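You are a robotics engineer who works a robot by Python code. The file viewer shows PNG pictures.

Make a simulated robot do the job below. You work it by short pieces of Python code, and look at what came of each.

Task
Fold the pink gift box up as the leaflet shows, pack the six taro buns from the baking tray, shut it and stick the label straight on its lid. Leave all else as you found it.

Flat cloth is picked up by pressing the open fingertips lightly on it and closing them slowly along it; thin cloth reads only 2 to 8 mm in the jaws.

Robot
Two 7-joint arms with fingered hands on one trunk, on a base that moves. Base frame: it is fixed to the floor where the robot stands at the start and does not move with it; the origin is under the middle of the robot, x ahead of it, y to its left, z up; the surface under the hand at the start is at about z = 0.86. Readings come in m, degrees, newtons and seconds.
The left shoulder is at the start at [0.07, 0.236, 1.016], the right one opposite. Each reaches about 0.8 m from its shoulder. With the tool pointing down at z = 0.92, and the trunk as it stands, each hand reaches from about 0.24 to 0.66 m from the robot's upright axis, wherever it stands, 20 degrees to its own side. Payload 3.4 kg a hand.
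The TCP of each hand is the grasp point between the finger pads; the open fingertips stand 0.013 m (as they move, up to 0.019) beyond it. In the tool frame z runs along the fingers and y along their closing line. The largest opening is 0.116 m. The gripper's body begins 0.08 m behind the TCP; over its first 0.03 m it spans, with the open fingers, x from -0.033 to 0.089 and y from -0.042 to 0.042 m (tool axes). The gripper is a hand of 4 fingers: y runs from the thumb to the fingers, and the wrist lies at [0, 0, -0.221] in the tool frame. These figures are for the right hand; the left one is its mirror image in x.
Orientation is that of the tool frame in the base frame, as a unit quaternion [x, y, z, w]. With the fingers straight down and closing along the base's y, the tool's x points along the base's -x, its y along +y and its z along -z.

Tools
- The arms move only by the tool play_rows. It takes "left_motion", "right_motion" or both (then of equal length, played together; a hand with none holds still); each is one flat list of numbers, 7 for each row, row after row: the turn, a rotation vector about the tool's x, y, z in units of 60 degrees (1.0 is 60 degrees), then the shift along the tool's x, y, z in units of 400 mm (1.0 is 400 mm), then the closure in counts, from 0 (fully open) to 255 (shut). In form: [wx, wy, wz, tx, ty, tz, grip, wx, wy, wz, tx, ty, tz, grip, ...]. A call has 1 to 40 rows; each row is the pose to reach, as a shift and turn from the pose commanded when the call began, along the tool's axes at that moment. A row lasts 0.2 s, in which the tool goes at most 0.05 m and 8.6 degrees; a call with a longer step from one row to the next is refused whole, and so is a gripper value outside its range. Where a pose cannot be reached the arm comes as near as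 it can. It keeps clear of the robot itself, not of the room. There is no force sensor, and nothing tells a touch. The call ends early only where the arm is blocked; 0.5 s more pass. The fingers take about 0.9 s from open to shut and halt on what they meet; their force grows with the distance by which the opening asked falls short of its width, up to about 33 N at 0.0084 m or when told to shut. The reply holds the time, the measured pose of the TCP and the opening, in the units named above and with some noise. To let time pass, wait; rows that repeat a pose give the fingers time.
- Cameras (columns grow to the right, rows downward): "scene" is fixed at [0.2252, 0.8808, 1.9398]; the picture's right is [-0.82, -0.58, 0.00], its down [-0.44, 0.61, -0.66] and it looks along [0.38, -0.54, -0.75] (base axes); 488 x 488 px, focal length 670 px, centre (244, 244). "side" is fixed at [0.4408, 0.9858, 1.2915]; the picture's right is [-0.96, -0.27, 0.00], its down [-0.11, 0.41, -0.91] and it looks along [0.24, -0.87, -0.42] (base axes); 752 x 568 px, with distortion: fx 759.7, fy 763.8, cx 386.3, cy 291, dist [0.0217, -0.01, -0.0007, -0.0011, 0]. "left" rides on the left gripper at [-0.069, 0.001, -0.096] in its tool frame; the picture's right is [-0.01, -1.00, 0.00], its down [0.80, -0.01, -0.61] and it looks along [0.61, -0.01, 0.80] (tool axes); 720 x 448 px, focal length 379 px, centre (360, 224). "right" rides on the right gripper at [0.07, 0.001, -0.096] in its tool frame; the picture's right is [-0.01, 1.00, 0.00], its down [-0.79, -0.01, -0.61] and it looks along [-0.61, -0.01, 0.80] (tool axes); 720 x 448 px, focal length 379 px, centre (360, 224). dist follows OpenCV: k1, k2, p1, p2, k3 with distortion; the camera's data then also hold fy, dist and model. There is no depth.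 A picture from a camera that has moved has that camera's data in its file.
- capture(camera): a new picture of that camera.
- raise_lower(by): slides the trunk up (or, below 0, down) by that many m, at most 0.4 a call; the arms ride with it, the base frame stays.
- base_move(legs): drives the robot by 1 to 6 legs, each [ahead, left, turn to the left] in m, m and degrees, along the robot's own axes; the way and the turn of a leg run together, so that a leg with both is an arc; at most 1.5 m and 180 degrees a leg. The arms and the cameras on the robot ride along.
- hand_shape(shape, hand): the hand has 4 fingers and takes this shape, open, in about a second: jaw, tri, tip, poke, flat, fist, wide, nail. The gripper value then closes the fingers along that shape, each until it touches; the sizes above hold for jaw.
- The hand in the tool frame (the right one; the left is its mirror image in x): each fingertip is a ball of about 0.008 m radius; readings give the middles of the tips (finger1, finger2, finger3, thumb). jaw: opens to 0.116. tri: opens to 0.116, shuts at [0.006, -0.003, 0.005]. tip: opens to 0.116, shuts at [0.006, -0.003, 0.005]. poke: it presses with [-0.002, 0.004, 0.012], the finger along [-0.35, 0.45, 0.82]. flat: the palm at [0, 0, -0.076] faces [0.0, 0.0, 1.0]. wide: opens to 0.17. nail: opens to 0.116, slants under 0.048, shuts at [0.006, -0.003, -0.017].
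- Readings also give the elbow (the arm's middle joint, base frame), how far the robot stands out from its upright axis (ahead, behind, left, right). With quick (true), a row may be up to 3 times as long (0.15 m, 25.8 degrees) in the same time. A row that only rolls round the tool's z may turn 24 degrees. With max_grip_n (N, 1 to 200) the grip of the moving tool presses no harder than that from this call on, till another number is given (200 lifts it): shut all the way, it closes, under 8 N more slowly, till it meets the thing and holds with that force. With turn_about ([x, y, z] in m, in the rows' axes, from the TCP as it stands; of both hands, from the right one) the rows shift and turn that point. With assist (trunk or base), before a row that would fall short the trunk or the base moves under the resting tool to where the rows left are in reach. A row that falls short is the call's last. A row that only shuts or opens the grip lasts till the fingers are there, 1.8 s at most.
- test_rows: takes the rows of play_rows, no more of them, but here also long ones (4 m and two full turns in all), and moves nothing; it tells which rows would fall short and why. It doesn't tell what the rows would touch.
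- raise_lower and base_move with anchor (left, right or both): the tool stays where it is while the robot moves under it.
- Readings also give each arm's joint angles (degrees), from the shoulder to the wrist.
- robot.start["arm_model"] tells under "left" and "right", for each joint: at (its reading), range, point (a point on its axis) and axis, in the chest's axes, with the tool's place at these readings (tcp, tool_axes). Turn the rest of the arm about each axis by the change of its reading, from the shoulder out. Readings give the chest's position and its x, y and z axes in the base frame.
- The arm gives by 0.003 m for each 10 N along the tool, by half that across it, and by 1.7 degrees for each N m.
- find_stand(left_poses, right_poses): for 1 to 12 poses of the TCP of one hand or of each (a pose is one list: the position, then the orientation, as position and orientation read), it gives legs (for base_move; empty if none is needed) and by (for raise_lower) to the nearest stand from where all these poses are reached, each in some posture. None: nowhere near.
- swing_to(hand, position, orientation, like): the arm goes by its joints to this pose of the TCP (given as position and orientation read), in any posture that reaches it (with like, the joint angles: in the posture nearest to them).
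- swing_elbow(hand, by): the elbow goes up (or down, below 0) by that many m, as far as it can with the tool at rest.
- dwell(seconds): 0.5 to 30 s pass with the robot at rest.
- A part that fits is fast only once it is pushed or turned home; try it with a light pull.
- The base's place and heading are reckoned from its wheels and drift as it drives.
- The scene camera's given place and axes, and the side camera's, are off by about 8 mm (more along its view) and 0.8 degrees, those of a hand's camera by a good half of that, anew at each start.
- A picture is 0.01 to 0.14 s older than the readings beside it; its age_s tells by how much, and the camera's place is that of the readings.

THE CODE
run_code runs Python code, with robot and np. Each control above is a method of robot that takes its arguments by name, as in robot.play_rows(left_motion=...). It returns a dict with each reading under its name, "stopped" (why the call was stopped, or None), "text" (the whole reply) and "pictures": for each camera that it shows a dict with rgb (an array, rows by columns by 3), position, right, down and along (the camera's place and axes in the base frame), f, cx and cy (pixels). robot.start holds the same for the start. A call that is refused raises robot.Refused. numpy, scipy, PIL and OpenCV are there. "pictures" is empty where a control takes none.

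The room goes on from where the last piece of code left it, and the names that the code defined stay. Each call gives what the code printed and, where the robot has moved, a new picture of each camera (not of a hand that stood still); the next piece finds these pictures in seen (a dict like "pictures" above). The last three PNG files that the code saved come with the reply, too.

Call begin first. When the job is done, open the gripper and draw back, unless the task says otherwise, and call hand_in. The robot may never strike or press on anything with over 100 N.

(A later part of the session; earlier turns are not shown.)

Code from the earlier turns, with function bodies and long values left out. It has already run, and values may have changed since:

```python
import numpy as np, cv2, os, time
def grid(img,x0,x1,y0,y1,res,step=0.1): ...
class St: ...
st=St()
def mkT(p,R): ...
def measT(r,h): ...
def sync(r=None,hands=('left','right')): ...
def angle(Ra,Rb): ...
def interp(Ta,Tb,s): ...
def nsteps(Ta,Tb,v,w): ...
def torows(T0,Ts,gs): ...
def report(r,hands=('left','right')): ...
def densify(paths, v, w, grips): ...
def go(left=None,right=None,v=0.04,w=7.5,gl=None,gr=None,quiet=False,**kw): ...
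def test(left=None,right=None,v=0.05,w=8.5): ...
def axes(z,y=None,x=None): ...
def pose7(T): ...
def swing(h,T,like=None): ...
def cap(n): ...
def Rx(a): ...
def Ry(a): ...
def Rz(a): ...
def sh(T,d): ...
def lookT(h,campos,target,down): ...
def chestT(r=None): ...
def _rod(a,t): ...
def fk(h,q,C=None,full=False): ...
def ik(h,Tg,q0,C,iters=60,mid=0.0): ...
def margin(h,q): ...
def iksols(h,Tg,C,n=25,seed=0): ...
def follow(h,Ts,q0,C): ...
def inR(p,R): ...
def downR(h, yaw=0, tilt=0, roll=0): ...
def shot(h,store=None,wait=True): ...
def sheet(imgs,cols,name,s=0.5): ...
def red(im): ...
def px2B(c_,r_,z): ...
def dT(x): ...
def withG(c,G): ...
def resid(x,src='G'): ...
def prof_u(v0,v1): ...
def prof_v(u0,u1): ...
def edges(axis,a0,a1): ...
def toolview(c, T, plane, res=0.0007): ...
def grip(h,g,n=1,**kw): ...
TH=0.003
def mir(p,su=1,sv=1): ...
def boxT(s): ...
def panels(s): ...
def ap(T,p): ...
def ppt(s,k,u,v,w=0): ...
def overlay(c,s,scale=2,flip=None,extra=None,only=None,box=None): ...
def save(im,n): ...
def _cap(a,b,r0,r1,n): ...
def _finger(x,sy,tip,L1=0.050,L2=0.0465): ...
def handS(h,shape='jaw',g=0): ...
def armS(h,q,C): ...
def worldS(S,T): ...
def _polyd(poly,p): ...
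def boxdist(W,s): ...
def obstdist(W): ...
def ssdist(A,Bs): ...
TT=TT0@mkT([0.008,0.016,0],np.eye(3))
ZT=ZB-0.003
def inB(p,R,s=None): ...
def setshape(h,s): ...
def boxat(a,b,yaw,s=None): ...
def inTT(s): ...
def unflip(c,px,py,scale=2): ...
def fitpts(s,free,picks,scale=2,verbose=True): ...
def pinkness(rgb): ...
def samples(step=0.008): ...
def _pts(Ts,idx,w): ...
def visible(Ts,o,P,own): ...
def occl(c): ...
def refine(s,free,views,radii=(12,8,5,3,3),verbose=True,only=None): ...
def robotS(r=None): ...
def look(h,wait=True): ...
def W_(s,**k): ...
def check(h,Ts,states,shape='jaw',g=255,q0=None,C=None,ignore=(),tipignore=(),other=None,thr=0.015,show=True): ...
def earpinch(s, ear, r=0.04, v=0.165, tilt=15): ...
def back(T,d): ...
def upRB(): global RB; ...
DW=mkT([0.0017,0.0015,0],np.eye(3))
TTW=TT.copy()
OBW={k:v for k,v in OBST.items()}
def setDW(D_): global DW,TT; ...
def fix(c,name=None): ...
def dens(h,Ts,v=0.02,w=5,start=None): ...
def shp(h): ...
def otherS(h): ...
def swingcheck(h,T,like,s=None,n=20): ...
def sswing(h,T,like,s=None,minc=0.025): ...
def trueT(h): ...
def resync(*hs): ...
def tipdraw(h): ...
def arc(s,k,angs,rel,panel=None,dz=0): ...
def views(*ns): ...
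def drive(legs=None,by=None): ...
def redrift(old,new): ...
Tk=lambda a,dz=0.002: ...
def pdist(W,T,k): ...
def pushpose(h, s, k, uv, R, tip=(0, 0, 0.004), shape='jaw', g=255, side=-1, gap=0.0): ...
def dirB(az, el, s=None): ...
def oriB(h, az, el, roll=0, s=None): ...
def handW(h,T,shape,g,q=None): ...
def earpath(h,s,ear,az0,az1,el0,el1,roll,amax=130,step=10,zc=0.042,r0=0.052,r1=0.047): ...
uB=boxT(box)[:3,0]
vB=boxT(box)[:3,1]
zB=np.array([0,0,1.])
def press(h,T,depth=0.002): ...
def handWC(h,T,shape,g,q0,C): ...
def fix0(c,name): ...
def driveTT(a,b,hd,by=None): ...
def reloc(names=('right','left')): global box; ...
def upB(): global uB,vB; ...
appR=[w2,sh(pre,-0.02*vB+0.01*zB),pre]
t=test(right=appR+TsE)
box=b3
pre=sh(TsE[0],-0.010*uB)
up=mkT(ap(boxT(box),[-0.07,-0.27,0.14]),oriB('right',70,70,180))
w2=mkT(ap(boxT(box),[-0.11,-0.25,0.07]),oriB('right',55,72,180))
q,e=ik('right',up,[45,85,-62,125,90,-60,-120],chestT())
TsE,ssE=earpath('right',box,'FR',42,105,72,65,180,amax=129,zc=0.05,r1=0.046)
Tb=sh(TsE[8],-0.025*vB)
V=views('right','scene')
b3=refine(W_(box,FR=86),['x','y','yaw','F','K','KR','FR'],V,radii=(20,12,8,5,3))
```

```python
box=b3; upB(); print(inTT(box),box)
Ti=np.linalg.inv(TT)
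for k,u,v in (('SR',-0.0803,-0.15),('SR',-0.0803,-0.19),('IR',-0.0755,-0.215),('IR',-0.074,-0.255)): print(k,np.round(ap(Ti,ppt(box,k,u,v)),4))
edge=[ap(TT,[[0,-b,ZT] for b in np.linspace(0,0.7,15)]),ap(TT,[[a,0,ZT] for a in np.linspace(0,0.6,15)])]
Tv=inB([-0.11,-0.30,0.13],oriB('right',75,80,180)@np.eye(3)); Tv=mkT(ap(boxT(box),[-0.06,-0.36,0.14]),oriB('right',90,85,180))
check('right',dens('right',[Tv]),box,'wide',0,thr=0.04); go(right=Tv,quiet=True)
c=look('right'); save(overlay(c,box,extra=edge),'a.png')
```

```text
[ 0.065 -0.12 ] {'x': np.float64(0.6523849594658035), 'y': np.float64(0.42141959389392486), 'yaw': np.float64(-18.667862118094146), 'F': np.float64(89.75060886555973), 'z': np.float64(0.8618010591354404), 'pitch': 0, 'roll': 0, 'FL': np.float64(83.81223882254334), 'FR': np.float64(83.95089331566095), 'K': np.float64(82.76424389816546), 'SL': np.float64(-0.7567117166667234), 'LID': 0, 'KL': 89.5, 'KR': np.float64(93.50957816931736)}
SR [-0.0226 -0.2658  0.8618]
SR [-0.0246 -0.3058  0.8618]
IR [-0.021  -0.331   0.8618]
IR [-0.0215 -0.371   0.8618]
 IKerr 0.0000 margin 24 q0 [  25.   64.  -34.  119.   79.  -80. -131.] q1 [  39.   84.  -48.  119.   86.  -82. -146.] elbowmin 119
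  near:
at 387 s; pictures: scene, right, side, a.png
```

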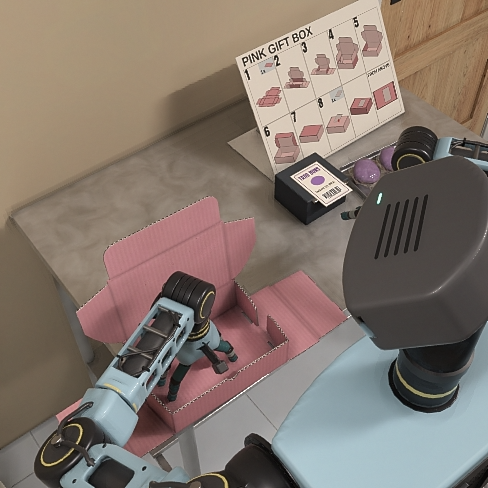

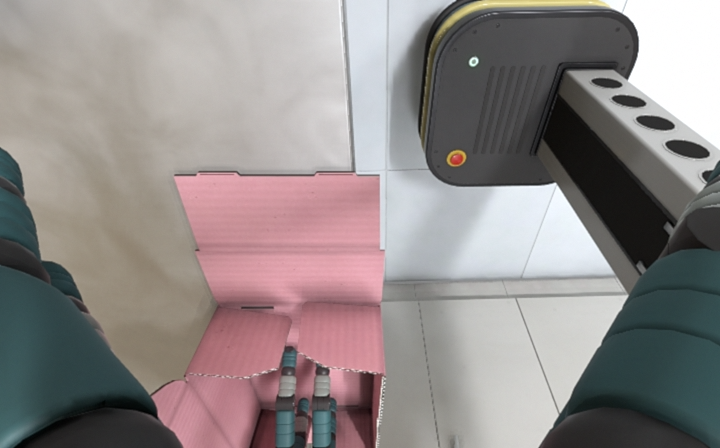

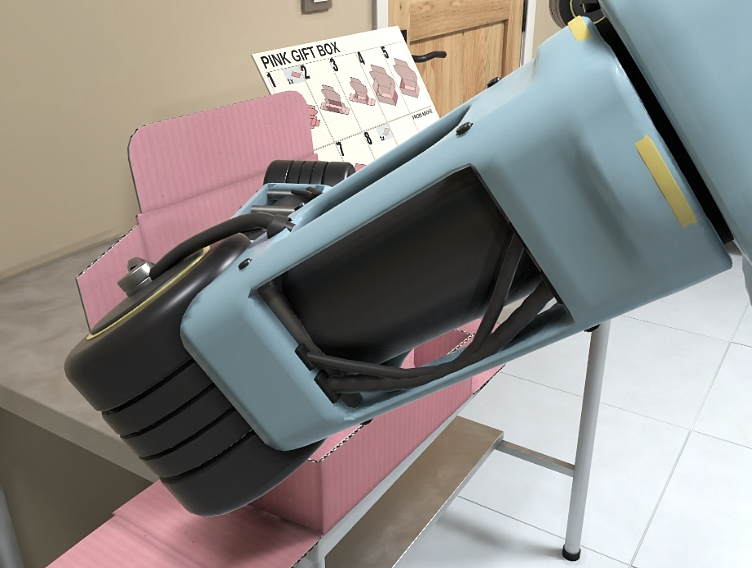

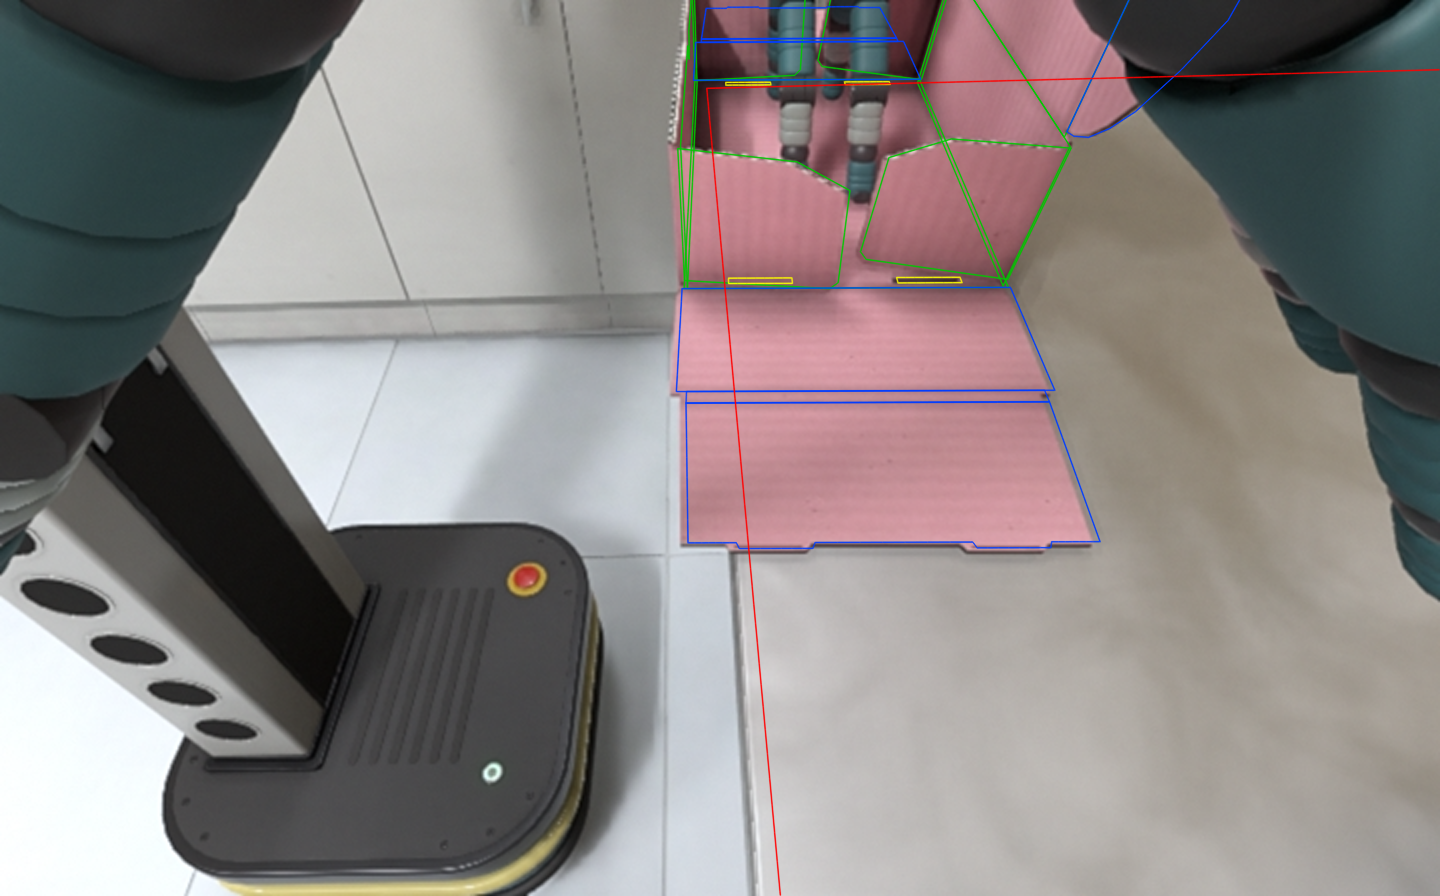

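```python
OBW['table']=(TTW,np.array([-0.005,-1.06,ZT-0.037]),np.array([0.65,0.004,ZT])); setDW(DW)
box=refine(box,['x','y','yaw'],[c,V[0]]); upB()
setshape('right','jaw'); grip('right',255)
R_=oriB('right',92,25,90)
ss=[W_(box,K=a) for a in (80,83,86,89,92,93)]
Ts=[pushpose('right',s,'DR',(0.245,-0.145),R_,tip=(0.019,0,0.004)) for s in ss]
app=[mkT(ap(boxT(box),[0.0,-0.28,0.19]),R_),sh(Ts[0],-0.08*vB+0.02*zB),Ts[0]]
check('right',dens('right',app),box,other=otherS('right'),thr=0.04); check('right',Ts,ss,other=otherS('right'),ignore=['DR'],thr=0.04)
print('lid vs left hand',boxdist(otherS('right'),W_(box,K=93))['LID'],boxdist(otherS('right'),W_(box,K=93))['TUCK'])
t=test(right=app+Ts); print(t[:200])
if t.startswith('every'):
    go(right=app,v=0.03,quiet=True); resync('right'); go(right=Ts,v=0.005)
    V=views('scene','side'); refine(W_(box,K=91),['K','LID','DR'],V)
    go(right=Ts[::-1][1:4],v=0.004,quiet=True); go(right=[sh(Ts[1],-0.08*vB),app[0]],v=0.02,quiet=True)
    V=views('scene','side','right'); box=refine(W_(box,K=87),['x','y','yaw','K','LID','DR'],V)
```

```text
refine x=0.6528(0.3) y=0.4194(0.2) yaw=-19.4(0.1) | n 146 med 0.87
 IKerr 0.0000 margin 19 q0 [  23.   78.  -28.  117.   85.  -89. -144.] q1 [ 52.  24. -33.  45. 105. -87. -90.] elbowmin 35
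  near: DR 9.7@33 f1.7, LID 30.7@33 f1.13
 IKerr 0.0000 margin 25 q0 [ 51.  21. -24.  45.  97. -90. -89.] q1 [ 40.  32. -28.  67. 105. -84. -81.] elbowmin 45
  near: LID 24.1@4 f1.13
lid vs left hand (0.017688391423190918, 84) (0.0166483390413718, 84)
every row is in reach
right fingertips at the last pose, as now bent (base frame): [[0.681, 0.257, 1.029], [0.717, 0.246, 1.031], [0.716, 0.241, 1.021], [0.68, 0.253, 1.021]]
resync right [-1.8  0.1 -2.3] 0.27
right p [0.6992 0.2454 1.0283] err mm [ 1.1 -1.2  0.3] deg 0.5 gap 0.0 q [40.8, 33.4, -30.4, 67.8, 107.6, -83.0, -81.2]
refine K=93.9(1.5) LID=-3.3(2.1) DR=-7.2(2.1) | n 302 med 0.99
refine x=0.6532(0.2) y=0.4210(0.3) yaw=-18.4(0.1) K=87.6(0.7) LID=1.8(0.9) DR=3.2(0.6) | n 362 med 0.51
at 408 s; pictures: scene, right, side
```

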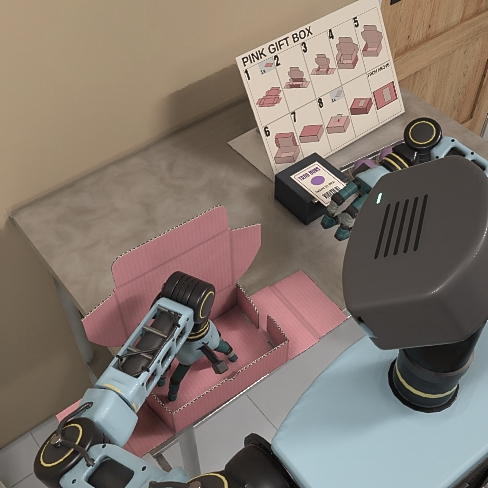

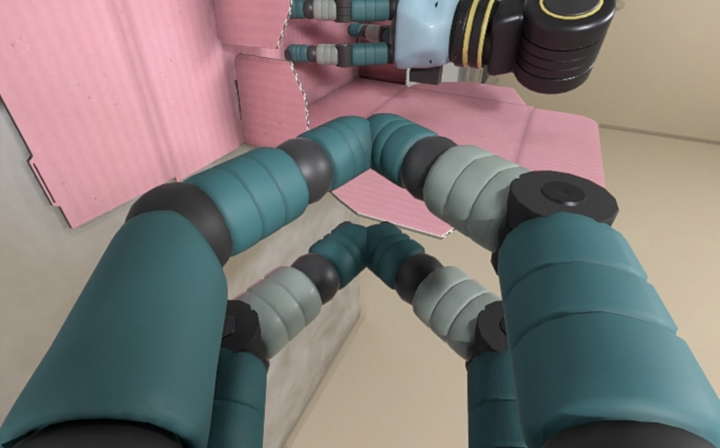

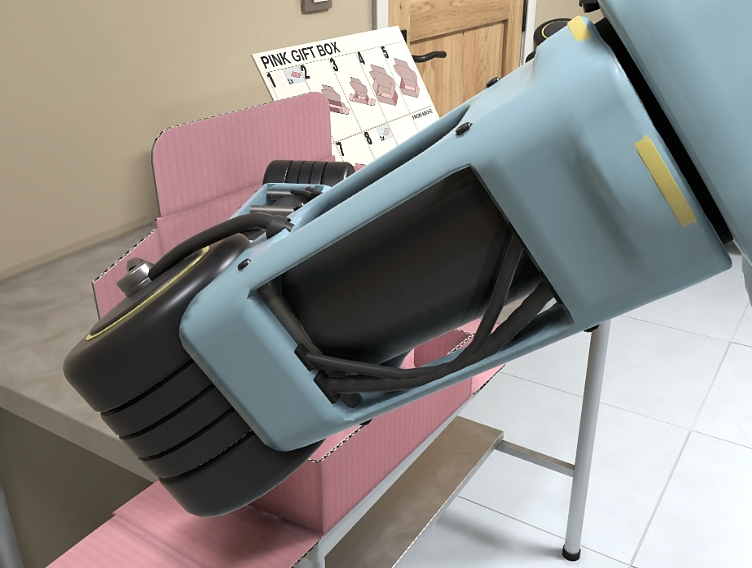

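```python
setshape('right','wide')
VV=[]
for p,yw,tl in (([-0.06,-0.27,0.17],70,5),([-0.16,-0.22,0.15],45,5),([-0.20,-0.12,0.16],20,5),([0.02,-0.33,0.12],95,5)):
    T=inB(p,downR('right',yw,tl)); Q,E,b=check('right',dens('right',[T]),box,'wide',0,other=otherS('right'),thr=0.03)
    if min(x[0] for x in b.values())>0.015 and test(right=T).startswith('every'):
        go(right=T,quiet=True); VV.append(look('right'))
FV=[look('scene',False),look('side',False)]
box=W_(box,DR=0,LID=0,K=88.5)
fr=['x','y','yaw','F','K','KR','FR']
for v in VV: refine(box,['x','y','yaw'],[v],radii=(6,4,3))
for hz in (-0.003,-0.0015,0.0):
    HZ=hz; print(hz,end=' '); refine(box,fr+['z'],VV,radii=(6,4,3))
HZ=-0.0015
refine(box,['x','y','yaw','K'],FV,radii=(6,4,3))
sheet([overlay(v,box,1) for v in VV],2,'a.png',1)
```

```text
IKerr 0.0000 margin 18 q0 [ 18.  58. -14.  88. 121. -89. -87.] q1 [  64.   73.  -68.  126.   84.  -88. -108.] elbowmin 88
  near: 
 IKerr 0.0224 margin 1 q0 [  38.   69.  -41.  131.   78.  -95. -102.] q1 [ 64.  72. -77. 143.  77. -86. -65.] elbowmin 131
  near: 
 IKerr 0.0234 margin 1 q0 [  40.   67.  -43.  130.   78.  -96. -101.] q1 [  94.   38. -104.  143.   81.  -82.   -4.] elbowmin 130
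  near: chest 11.9@10 
 IKerr 0.0000 margin 20 q0 [  41.   67.  -43.  122.   78.  -95. -117.] q1 [  62.   65.  -70.  100.   82.  -84. -152.] elbowmin 100
  near: 
refine x=0.6525(0.6) y=0.4208(0.2) yaw=-19.0(0.2) | n 106 med 0.50
refine x=0.6533(0.8) y=0.4195(0.4) yaw=-19.0(0.2) | n 52 med 0.37
-0.003 refine x=0.6530(0.5) y=0.4203(0.3) yaw=-19.1(0.1) F=87.5(0.5) K=87.1(1.0) KR=93.8(1.3) FR=84.2(1.2) z=0.8614(0.3) | n 160 med 0.63
-0.0015 refine x=0.6530(0.5) y=0.4204(0.3) yaw=-19.0(0.2) F=87.8(0.5) K=88.3(0.9) KR=94.6(1.1) FR=84.2(1.2) z=0.8614(0.3) | n 159 med 0.57
0.0 refine x=0.6528(0.6) y=0.4205(0.3) yaw=-19.0(0.2) F=88.1(0.5) K=90.5(1.5) KR=96.2(2.1) FR=84.2(1.2) z=0.8614(0.3) | n 158 med 0.59
refine x=0.6530(0.2) y=0.4205(0.3) yaw=-18.4(0.1) K=88.8(0.1) | n 329 med 0.42
at 414 s; pictures: scene, right, side, a.png
```

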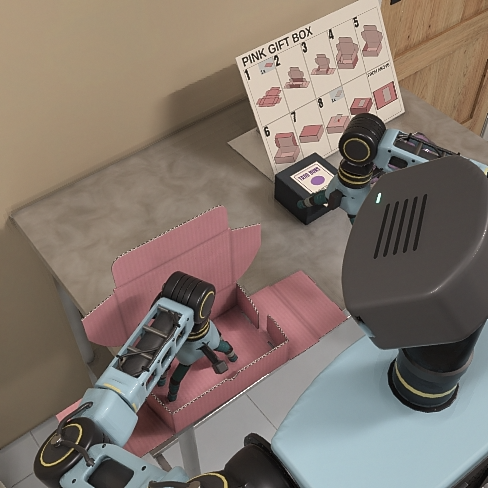

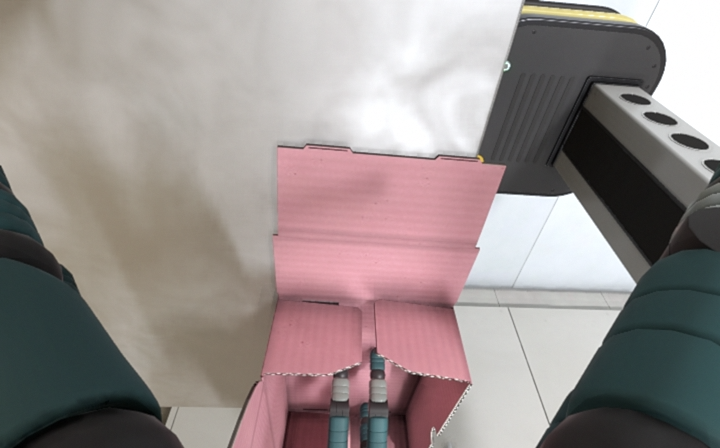

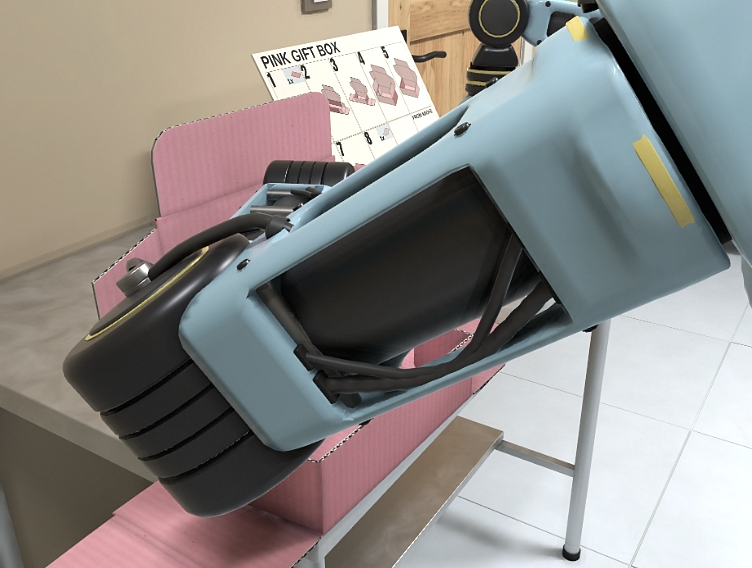

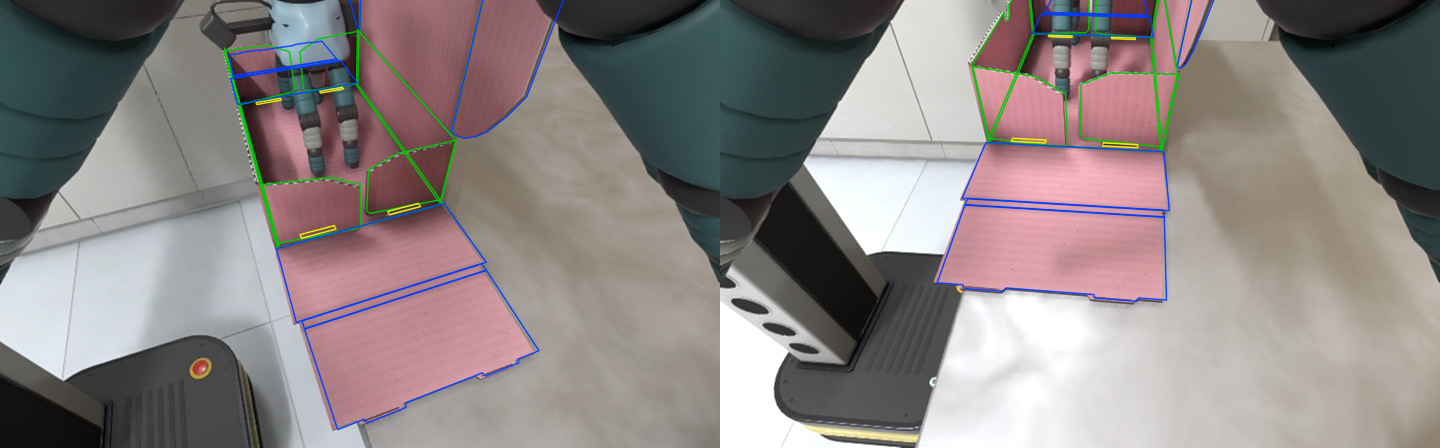

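```python
bf=refine(box,['x','y','yaw','K'],FV,radii=(6,4,3),verbose=False)
box=refine(W_(box,K=88.5),['x','y','yaw'],VV,radii=(6,4,3)); redrift(bf,box); upB()
go(left=sh(st.cmd['left'],0.012*zB),v=0.006,quiet=True); grip('left',80)
ThL=inB([-0.005,0.04,0.013+0.004],downR('left',0)); ThL=mkT(ThL[:3,3],ThL[:3,:3])
go(left=sh(ThL,0.008*zB),quiet=True); tz=np.array(st.last['left_fingertips'])[:,2].mean(); print('tips z',tz)
ThL=inB([-0.005,0.04,0.008+tz],downR('left',0)); press('left',ThL,0.0025)
def edgepinch(s,side,depth,vc=0.238,tilt=0,w=0.0):
    sv=1 if side=='L' else -1; h='left' if sv>0 else 'right'; t=np.radians(tilt)
    z=np.array([np.cos(t),-sv*np.sin(t),0.]); camside=np.array([np.sin(t),sv*np.cos(t),0.])
    return panels(s)['I'+side]@mkT(np.array([-0.0746+depth,sv*vc,HZ+w])-z*0.006,axes(z,x=camside if h=='right' else -camside))
T0=edgepinch(box,'R',0.006)
ssS=[W_(box,SR=a) for a in range(10,91,5)]; TsS=[edgepinch(s,'R',0.02) for s in ssS]
up=sh(back(T0,0.035),0.10*zB)
for q in iksols('right',T0,chestT(),14)[:4]:
    check('right',[up,back(T0,0.035),T0],box,g=170,q0=q,other=otherS('right'),thr=0.02)
    check('right',TsS,ssS,q0=q,other=otherS('right'),tipignore=['IR'],thr=0.02)
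print(st.last['right_joint angles'])
```

```text
refine x=0.6529(0.5) y=0.4204(0.2) yaw=-19.1(0.1) | n 157 med 0.69
tips z 0.0053
resync left [-1.5  1.4 -1.8] 0.22
left p [0.6621 0.4604 0.8755] err mm [0.8 0.6 2.9] deg 0.1 gap 0.0802 q [52.1, 22.1, -75.2, 88.8, 55.1, -88.0, -28.3]
 IKerr 0.0000 margin 21 q0 [-24.  58. -55. 123. -93. -72. -61.] q1 [-13.  44. -60.  96. -97. -69. -48.] elbowmin 96
  near: table -3.8@2 f2.13, IR 17.8@2 f1.13
 IKerr 0.0001 margin 1 q0 [-15.  45. -55. 101. -96. -65. -62.] q1 [  -3.   38.  -70.  118.  -83.  -74. -171.] elbowmin 101
  near: IR_tip -4.0@14 f1.13, table -1.3@0 f2.11, IR 3.8@11 f2.11, PR 8.5@2 f3.13, F 14.0@16 f3.8, SR 15.3@2 f3.13, FR 18.7@15 f3.11
 IKerr 0.0000 margin 21 q0 [-44.  45. -32. 123.  76.  56. 121.] q1 [-22.  39. -46.  96.  75.  61. 133.] elbowmin 96
  near: table -3.8@2 f2.13, IR 17.8@2 f1.13
 IKerr 0.0000 margin 24 q0 [-29.  33. -34. 101.  68.  51. 122.] q1 [-18.  31. -54. 118.  88.  61.   8.] elbowmin 101
  near: IR_tip -4.0@14 f1.13, table -1.3@0 f2.11, IR 3.8@11 f2.11, PR 8.5@2 f3.13, F 14.0@16 f3.8, SR 15.3@2 f3.13, FR 18.7@15 f3.11
 IKerr 0.0000 margin 21 q0 [  6.  63. -88. 123. -83. -87. -61.] q1 [  0.  48. -77.  96. -88. -78. -49.] elbowmin 96
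  near: table -3.8@2 f2.13, IR 17.8@2 f1.13
 IKerr 0.0001 margin 1 q0 [ 10.  51. -87. 101. -81. -81. -61.] q1 [  -2.   38.  -70.  118.  -83.  -74. -171.] elbowmin 101
  near: IR_tip -4.0@14 f1.13, table -1.3@0 f2.11, IR 3.8@11 f2.11, PR 8.5@2 f3.13, F 14.0@16 f3.8, SR 15.3@2 f3.13, FR 18.7@15 f3.11
 IKerr 0.0001 margin 3 q0 [ -59.  -20.    5.  123.  -38.   31. -152.] q1 [ -39.  -20.   13.   96.  -35.   39. -158.] elbowmin 96
  near: table -3.8@2 f2.13, chest -2.2@0 , IR 17.8@2 f1.13
 IKerr 0.0433 margin 1 q0 [ -39.  -22.   13.  101.  -41.   36. -164.] q1 [ -38.   10.  -32.  118. -116.  -35. -163.] elbowmin 101
  near: chest -13.7@10 , IR_tip -4.0@14 f1.13, table -1.3@0 f2.11, IR 3.8@11 f2.11, PR 8.5@2 f3.13, F 14.0@16 f3.8, SR 15.3@2 f3.13, FR 18.7@15 f3.11
[39.2, 57.3, -38.6, 99.8, 70.7, -97.0, -155.2]
at 419 s; pictures: scene, left, side
```

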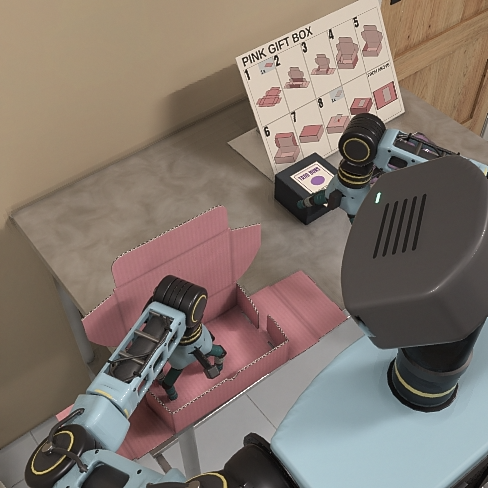

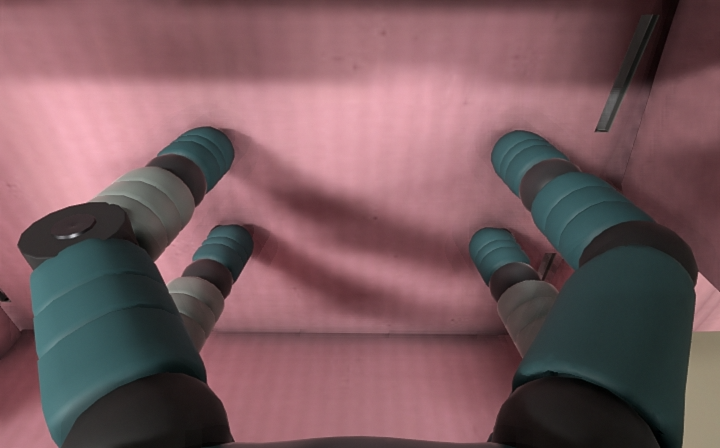

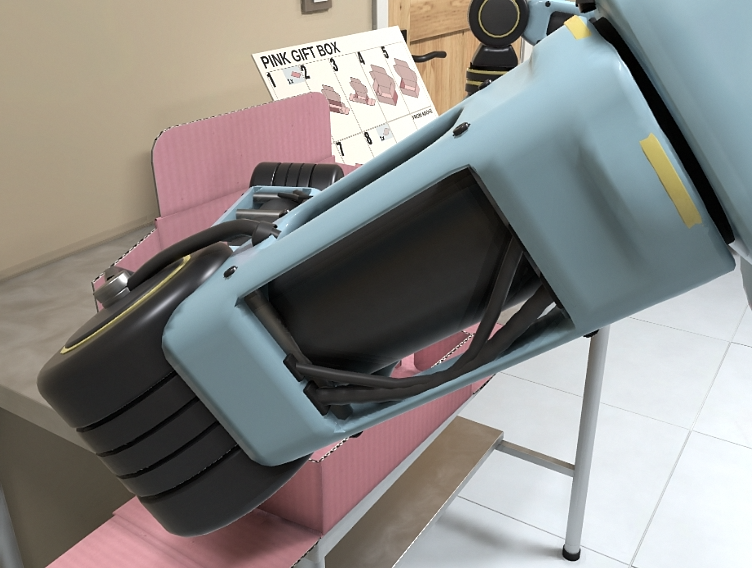

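```python
def sideS(s,side,S,phi,share=0.5): return W_(s,**{'S'+side:S,'P'+side:phi*share,'I'+side:phi*(1-share)})
def liftpath(s):
    Ts=[];ss=[]
    for S,phi,az,el,u,v in ((0,0,58,-25,-0.0685,0.264),(3,2,58,-25,-0.0685,0.264),(7,5,58,-22,-0.0685,0.264),(12,8,60,-20,-0.066,0.262),(18,11,62,-15,-0.060,0.258),(25,15,66,-10,-0.056,0.255),(35,20,70,-3,-0.055,0.252),(45,24,75,5,-0.055,0.25),(55,26,80,12,-0.055,0.25),(65,27,85,18,-0.055,0.25),(75,28,88,22,-0.055,0.25),(82,28,90,25,-0.055,0.25),(88,28,90,25,-0.055,0.25)):
        t=sideS(s,'R',S,phi); ss.append(t); Ts.append(pushpose('right',t,'IR',(u,-v),oriB('right',az,el,90,s),tip=(-0.019,0.0,0.004)))
    return Ts,ss
TsL,ssL=liftpath(box)
pre=sh(TsL[0],-0.008*zB); app=[mkT(ap(boxT(box),[-0.12,-0.33,0.10]),oriB('right',70,10,90)),sh(pre,-0.04*uB-0.04*vB+0.02*zB),sh(pre,-0.02*uB-0.01*vB),pre]
Q,E,_=check('right',dens('right',app),box,other=otherS('right'),thr=0.03)
check('right',TsL,ssL,q0=Q[-1],other=otherS('right'),thr=0.02)
for T,s in zip(TsL[:5],ssL): 
    W=worldS(handS('right','jaw',255),T); print(boxdist(W,s)['IR'],obstdist(W)['table'],np.round(ap(np.linalg.inv(panels(s)['IR']),W[[27,41],:3]),4).tolist())
print(test(right=app+TsL)[:300])
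```

```text
IKerr 0.0219 margin 1 q0 [  45.   61.  -48.   99.   78.  -92. -152.] q1 [  16.   17.   23.    3.  112. -114. -151.] elbowmin 3
  near: table 0.1@38 f3.13, IR 7.5@38 f2.11
 IKerr 0.0102 margin 1 q0 [   6.   12.   29.   24.  112. -113. -141.] q1 [ -4.  39. -11. 114.  98. -72. -72.] elbowmin 21
  near: IR 0.0@10 f2.13, table 0.1@0 f3.13
(8.373998905184671e-05, 25) (8.41754371300324e-05, 41) [[-0.0697, -0.266, -0.0138], [-0.0673, -0.262, -0.0237]]
(7.377597874344728e-05, 26) (0.00013048254418185357, 41) [[-0.0697, -0.2664, -0.0125], [-0.0673, -0.2616, -0.0221]]
(1.6292751448080192e-05, 26) (0.001292384642740882, 41) [[-0.0696, -0.2668, -0.0121], [-0.0674, -0.2612, -0.0214]]
(2.1724009864734772e-05, 26) (0.002715034851125026, 38) [[-0.0669, -0.2653, -0.0115], [-0.0651, -0.2587, -0.0201]]
(1.6539129388553134e-05, 25) (0.002281776464355333, 35) [[-0.0607, -0.2617, -0.0112], [-0.0593, -0.2543, -0.0193]]
right hand would fall short: row 3, 4, 5 (row 3: joint 5, 6 at its end (1 is at the shoulder); short by 0.031 m and 0.0 degrees; another posture of the arm reaches the last pose; with assist the robot looks for a place from which the rows are in reach)
right fingertips at the last pose, as now bent
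at 419 s; pictures: scene, side
```

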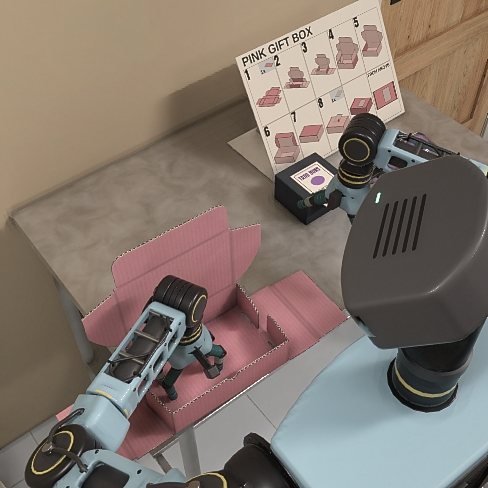

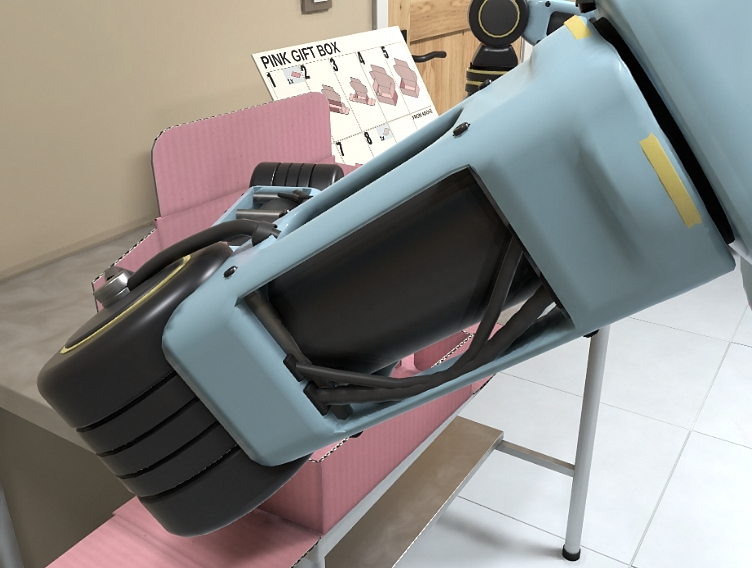

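```python
def tipsof(h,g,shape='jaw'): return handS(h,shape,g)[[13,27,41,55],:3]
def ballpose(s,k,uv,R,tip,side=-1,gap=0.0):
    return mkT(ap(panels(s)[k],[uv[0],uv[1],-TH/2+side*(TH/2+0.008+gap)])-R@np.array(tip),R)
GL=150
def liftpath(s):
    Ts=[];ss=[]
    for S,phi,az,u,v in ((0,0,58,-0.0685,0.258),(3,2,58,-0.0685,0.258),(7,5,58,-0.0685,0.258),(12,8,60,-0.067,0.258),(18,11,62,-0.063,0.257),(25,15,66,-0.058,0.255),(35,20,70,-0.055,0.254),(45,24,75,-0.055,0.254),(55,26,80,-0.055,0.254),(65,27,85,-0.055,0.254),(75,28,88,-0.055,0.254),(82,28,90,-0.055,0.254),(88,28,90,-0.055,0.254)):
        t=sideS(s,'R',S,phi); ss.append(t); R=oriB('right',az,max(0,(S+phi)*0.62-5),90,s); tp=tipsof('right',GL); w=tp@R.T
        i=int(np.argmax((w@uB)-2*(w@panels(t)['IR'][:3,2]))); Ts.append(ballpose(t,'IR',(u,-v),R,tp[i]))
    return Ts,ss,i
TsL,ssL,i=liftpath(box); print('finger',i)
pre=sh(TsL[0],-0.012*zB); app=[mkT(ap(boxT(box),[-0.12,-0.33,0.10]),oriB('right',70,15,90)),sh(pre,-0.04*uB-0.04*vB),sh(pre,-0.02*uB-0.01*vB),pre]
Q,E,_=check('right',dens('right',app),box,g=GL,other=otherS('right'),thr=0.03)
check('right',TsL,ssL,g=GL,q0=Q[-1],other=otherS('right'),thr=0.02,tipignore=['IR'])
print(test(right=app+TsL)[:300])
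```

```text
finger 2
 IKerr 0.0000 margin 21 q0 [  45.   61.  -48.   99.   78.  -92. -151.] q1 [ -21.   11.   23.   80.  111.  -84. -115.] elbowmin 78
  near: table 1.1@34 f3.13, IR 12.0@34 f3.13
 IKerr 0.0000 margin 16 q0 [ -22.   10.   23.   83.  112.  -84. -113.] q1 [ 45.  45. -55. 125.  73. -84. -22.] elbowmin 83
  near: IR_tip -0.0@7 f3.13, table 1.1@0 f3.13, IR 3.1@0 f3.11
every row is in reach
right fingertips at the last pose, as now bent (base frame): [[0.565, 0.446, 1.061], [0.601, 0.434, 1.061], [0.544, 0.269, 0.988], [0.508, 0.281, 0.987]]
at 419 s; pictures: scene, side
```

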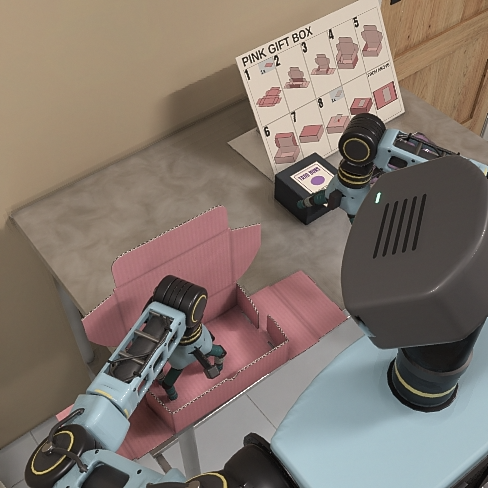

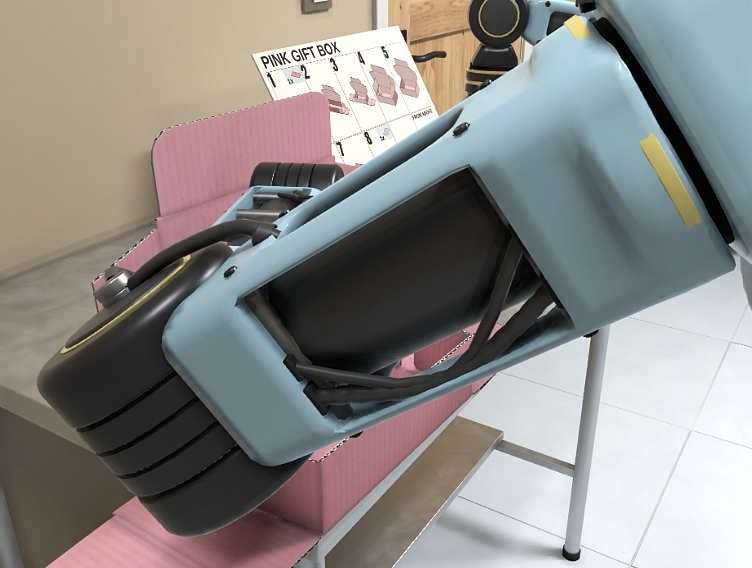

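```python
setshape('right','jaw')
for g in (40,100,150,200,225,150):
    r=grip('right',g); t=np.array(r['right_fingertips']); print(g,r['right_finger_gap'],np.round(np.abs(t[:,1]).mean(),4),np.round(t[:,2].mean(),4),'model',round(0.066-0.058*g/255,4))
src=open('lib4.py').read().replace("z=0.005+0.005*np.sin(np.pi*g/255)","z=0.005"); open('lib4.py','w').write(src)
_i=src.index('def handS'); exec(src[_i:src.index('def armS')])
TsL,ssL,i=liftpath(box)
pre=sh(TsL[0],-0.012*zB); app=[mkT(ap(boxT(box),[-0.12,-0.33,0.10]),oriB('right',70,15,90)),sh(pre,-0.04*uB-0.04*vB),sh(pre,-0.02*uB-0.01*vB),pre]
go(right=app[:3],v=0.03); resync('right'); go(right=sh(pre,-0.004*uB),v=0.008); resync('right')
c=look('right'); edge=[ap(TT,[[-0.005,-b,ZT] for b in np.linspace(0,0.7,30)])]
save(overlay(c,box,extra=edge),'a.png')
```

```text
40 0.0978 0.0558 0.0048 model 0.0569
100 0.0701 0.0425 0.0052 model 0.0433
150 0.0476 0.0316 0.0046 model 0.0319
200 0.0239 0.0201 0.0044 model 0.0205
225 0.0149 0.0146 0.0042 model 0.0148
150 0.0467 0.0315 0.0052 model 0.0319
right p [0.4675 0.2053 0.8716] err mm [ 1.6 -2.3  0.9] deg 0.4 gap 0.0473 q [-28.7, 31.2, 3.3, 81.4, 139.7, -69.8, -126.9]
resync right [ 4.1 -2.2  1.6] 0.28
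right p [0.4817 0.2116 0.8701] err mm [-2.6 -0.2 -0.6] deg 0.3 gap 0.0473 q [-26.6, 30.3, 1.9, 80.9, 138.5, -68.6, -126.3]
resync right [-3.   0.4  0.6] 0.27
at 434 s; pictures: scene, right, side, a.png
```

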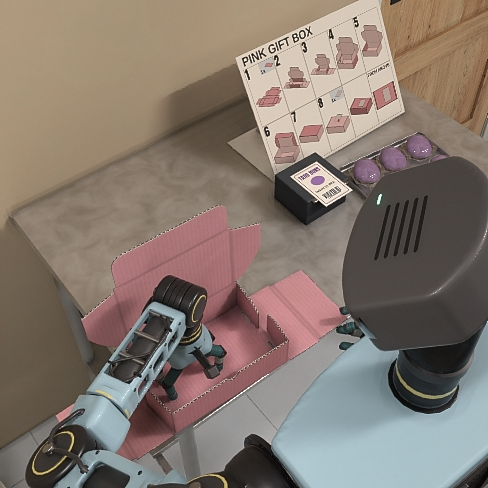

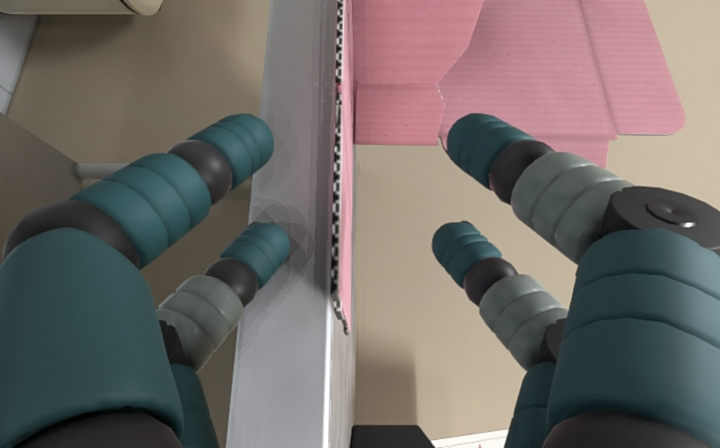

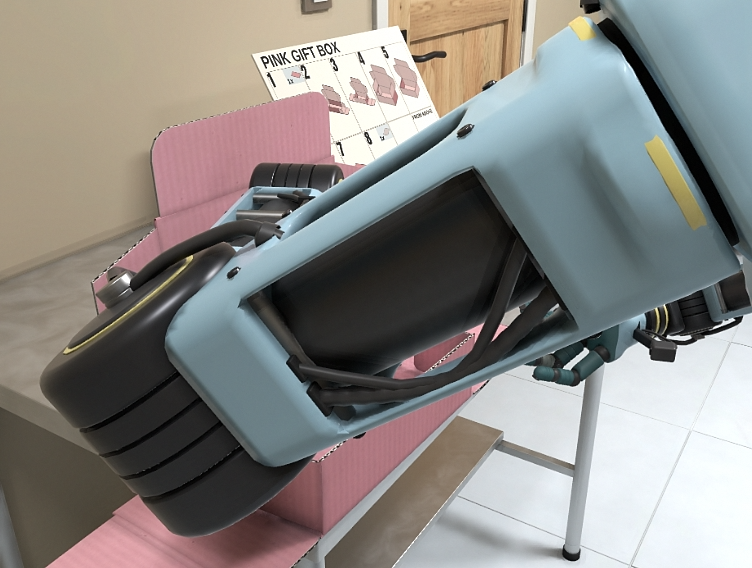

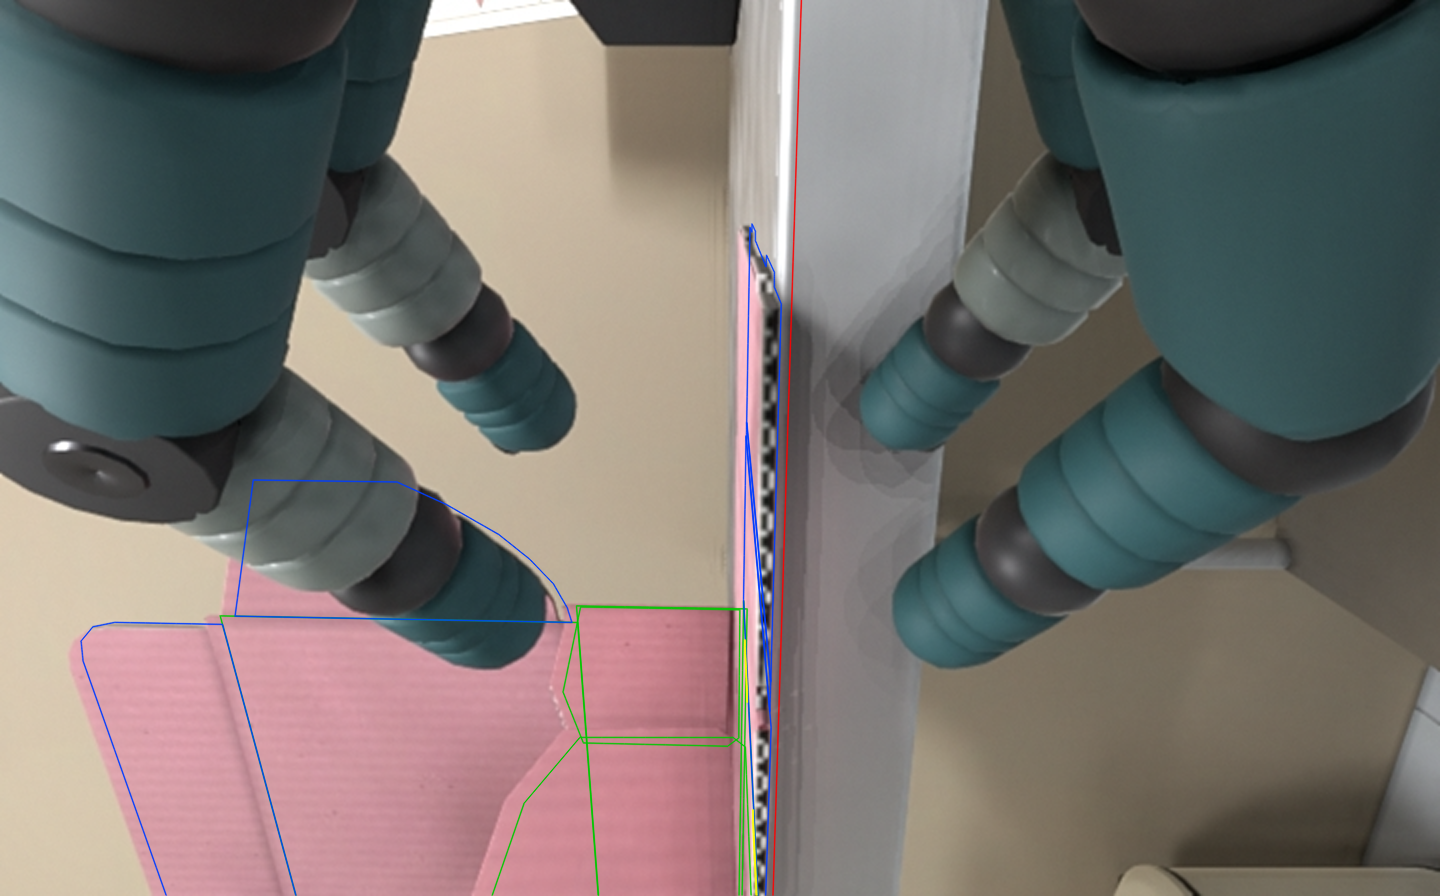

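```python
go(right=sh(pre,0.001*uB),v=0.004); Tt=trueT('right'); print(np.round((Tt[:3,3]-pre[:3,3])@boxT(box)[:3,:3]*1000,1))
r=go(right=[sh(T,0.001*uB) for T in TsL[:6]],v=0.008,w=3)
V=views('right','scene'); b2=refine(sideS(box,'R',25,12),['SR','PR','IR'],V,radii=(20,12,8,5,3)); save(overlay(V[0],b2),'a.png')
```

```text
right p [0.4876 0.2087 0.8701] err mm [-1.5 -1.5 -0.6] deg 0.5 gap 0.0473 q [-24.5, 30.3, 1.2, 79.2, 138.4, -69.2, -125.5]
[ 2.4  0.2 -0.5]
right p [0.5097 0.2273 0.9504] err mm [-0.9 -1.3 -2.4] deg 0.3 gap 0.0476 q [-35.2, 55.6, 4.1, 112.2, 128.7, -45.6, -96.5]
refine SR=29.5(0.4) PR=-37.2(5.9) IR=44.9(5.6) | n 275 med 1.50
at 439 s; pictures: scene, right, side, a.png
```

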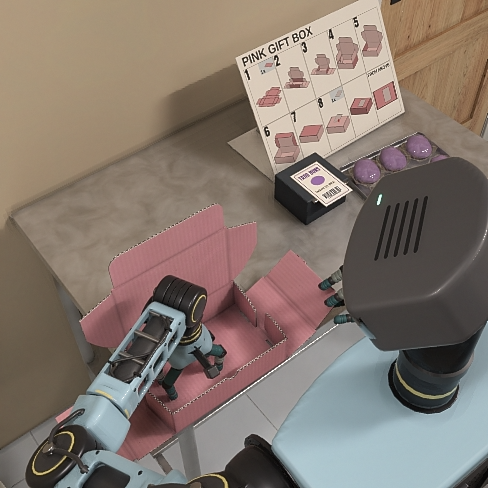

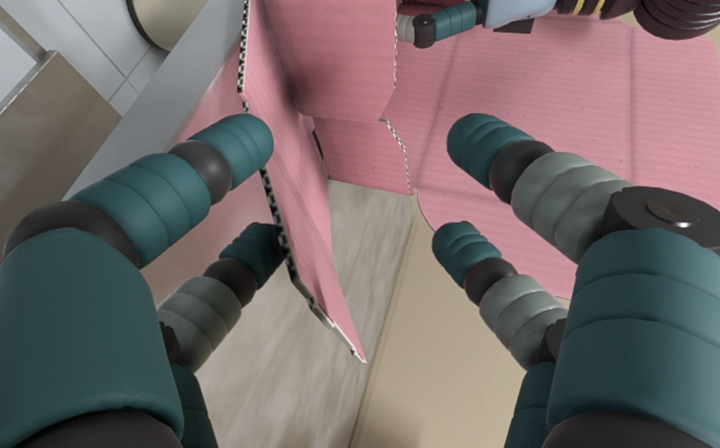

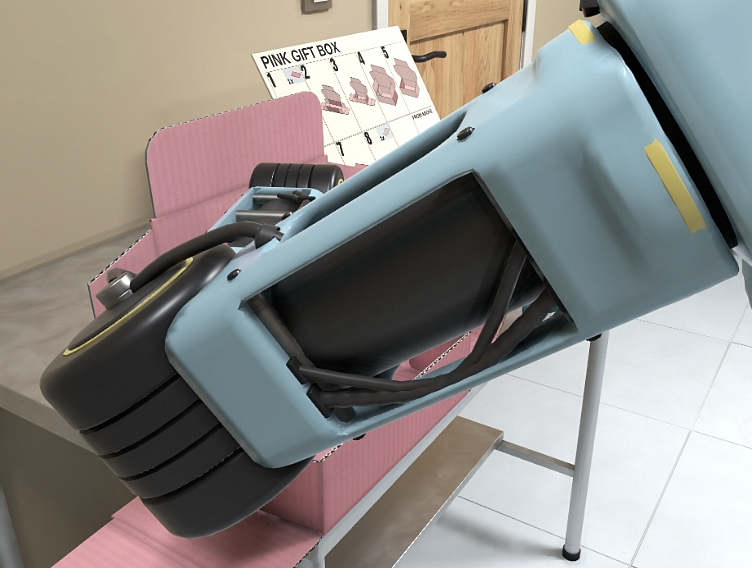

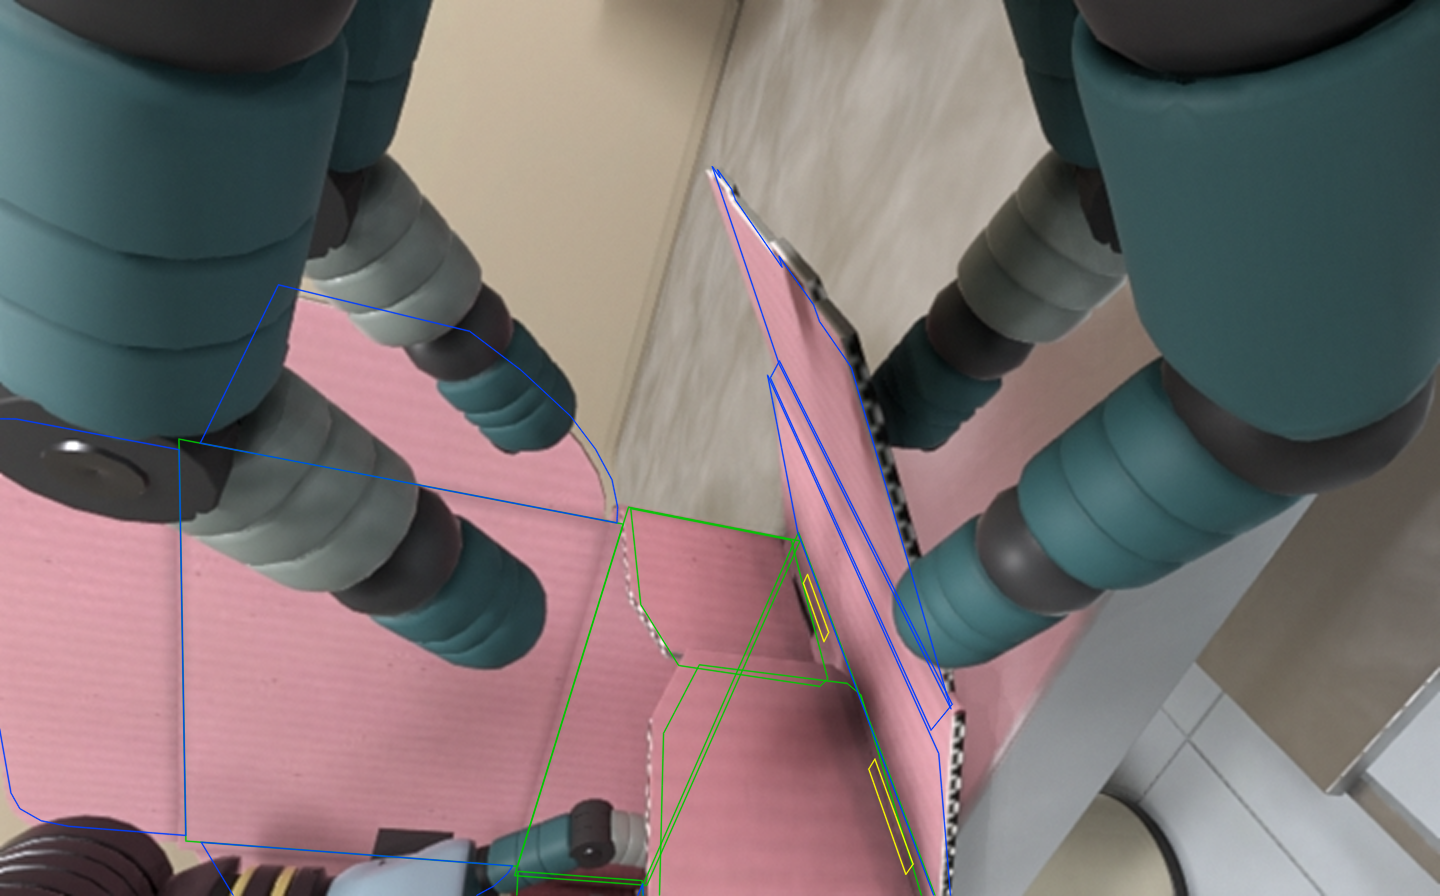

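```python
cd=look('side',False)
b2=refine(W_(sideS(box,'R',28,6),roll=-0.5),['x','y','z','yaw','roll','pitch','K','SR','IR'],V+[cd],radii=(10,8,5,3))
print(np.round((trueT('left')[:3,3]-st.cmd['left'][:3,3])*1000,1),st.last['left_finger_gap'])
go(left=sh(st.cmd['left'],-0.001*zB),quiet=True)
r=go(right=TsL[6:10],v=0.008,w=3)
V=views('right','scene','side'); b2=refine(sideS(b2,'R',70,15),['x','y','z','yaw','roll','K','SR','IR'],V,radii=(25,15,8,5,3)); save(overlay(V[0],b2),'a.png')
```

```text
refine x=0.6554(0.3) y=0.4215(0.4) z=0.8625(0.4) yaw=-17.9(0.1) roll=-0.3(0.1) pitch=-0.4(0.2) K=88.1(0.2) SR=25.0(0.5) IR=8.9(0.7) | n 365 med 0.38
[ 1.2 -0.3  2.9] 0.08
right p [0.5385 0.3118 1.0071] err mm [-0.9 -0.4 -1.1] deg 0.3 gap 0.0476 q [17.8, 61.5, -31.3, 128.3, 84.9, -67.6, -38.5]
refine x=0.6546(0.2) y=0.4224(0.3) z=0.8616(0.2) yaw=-18.0(0.1) roll=0.0(0.1) K=87.6(0.1) SR=71.0(0.6) IR=3.2(1.2) | n 404 med 0.54
at 444 s; pictures: scene, right, side, a.png
```

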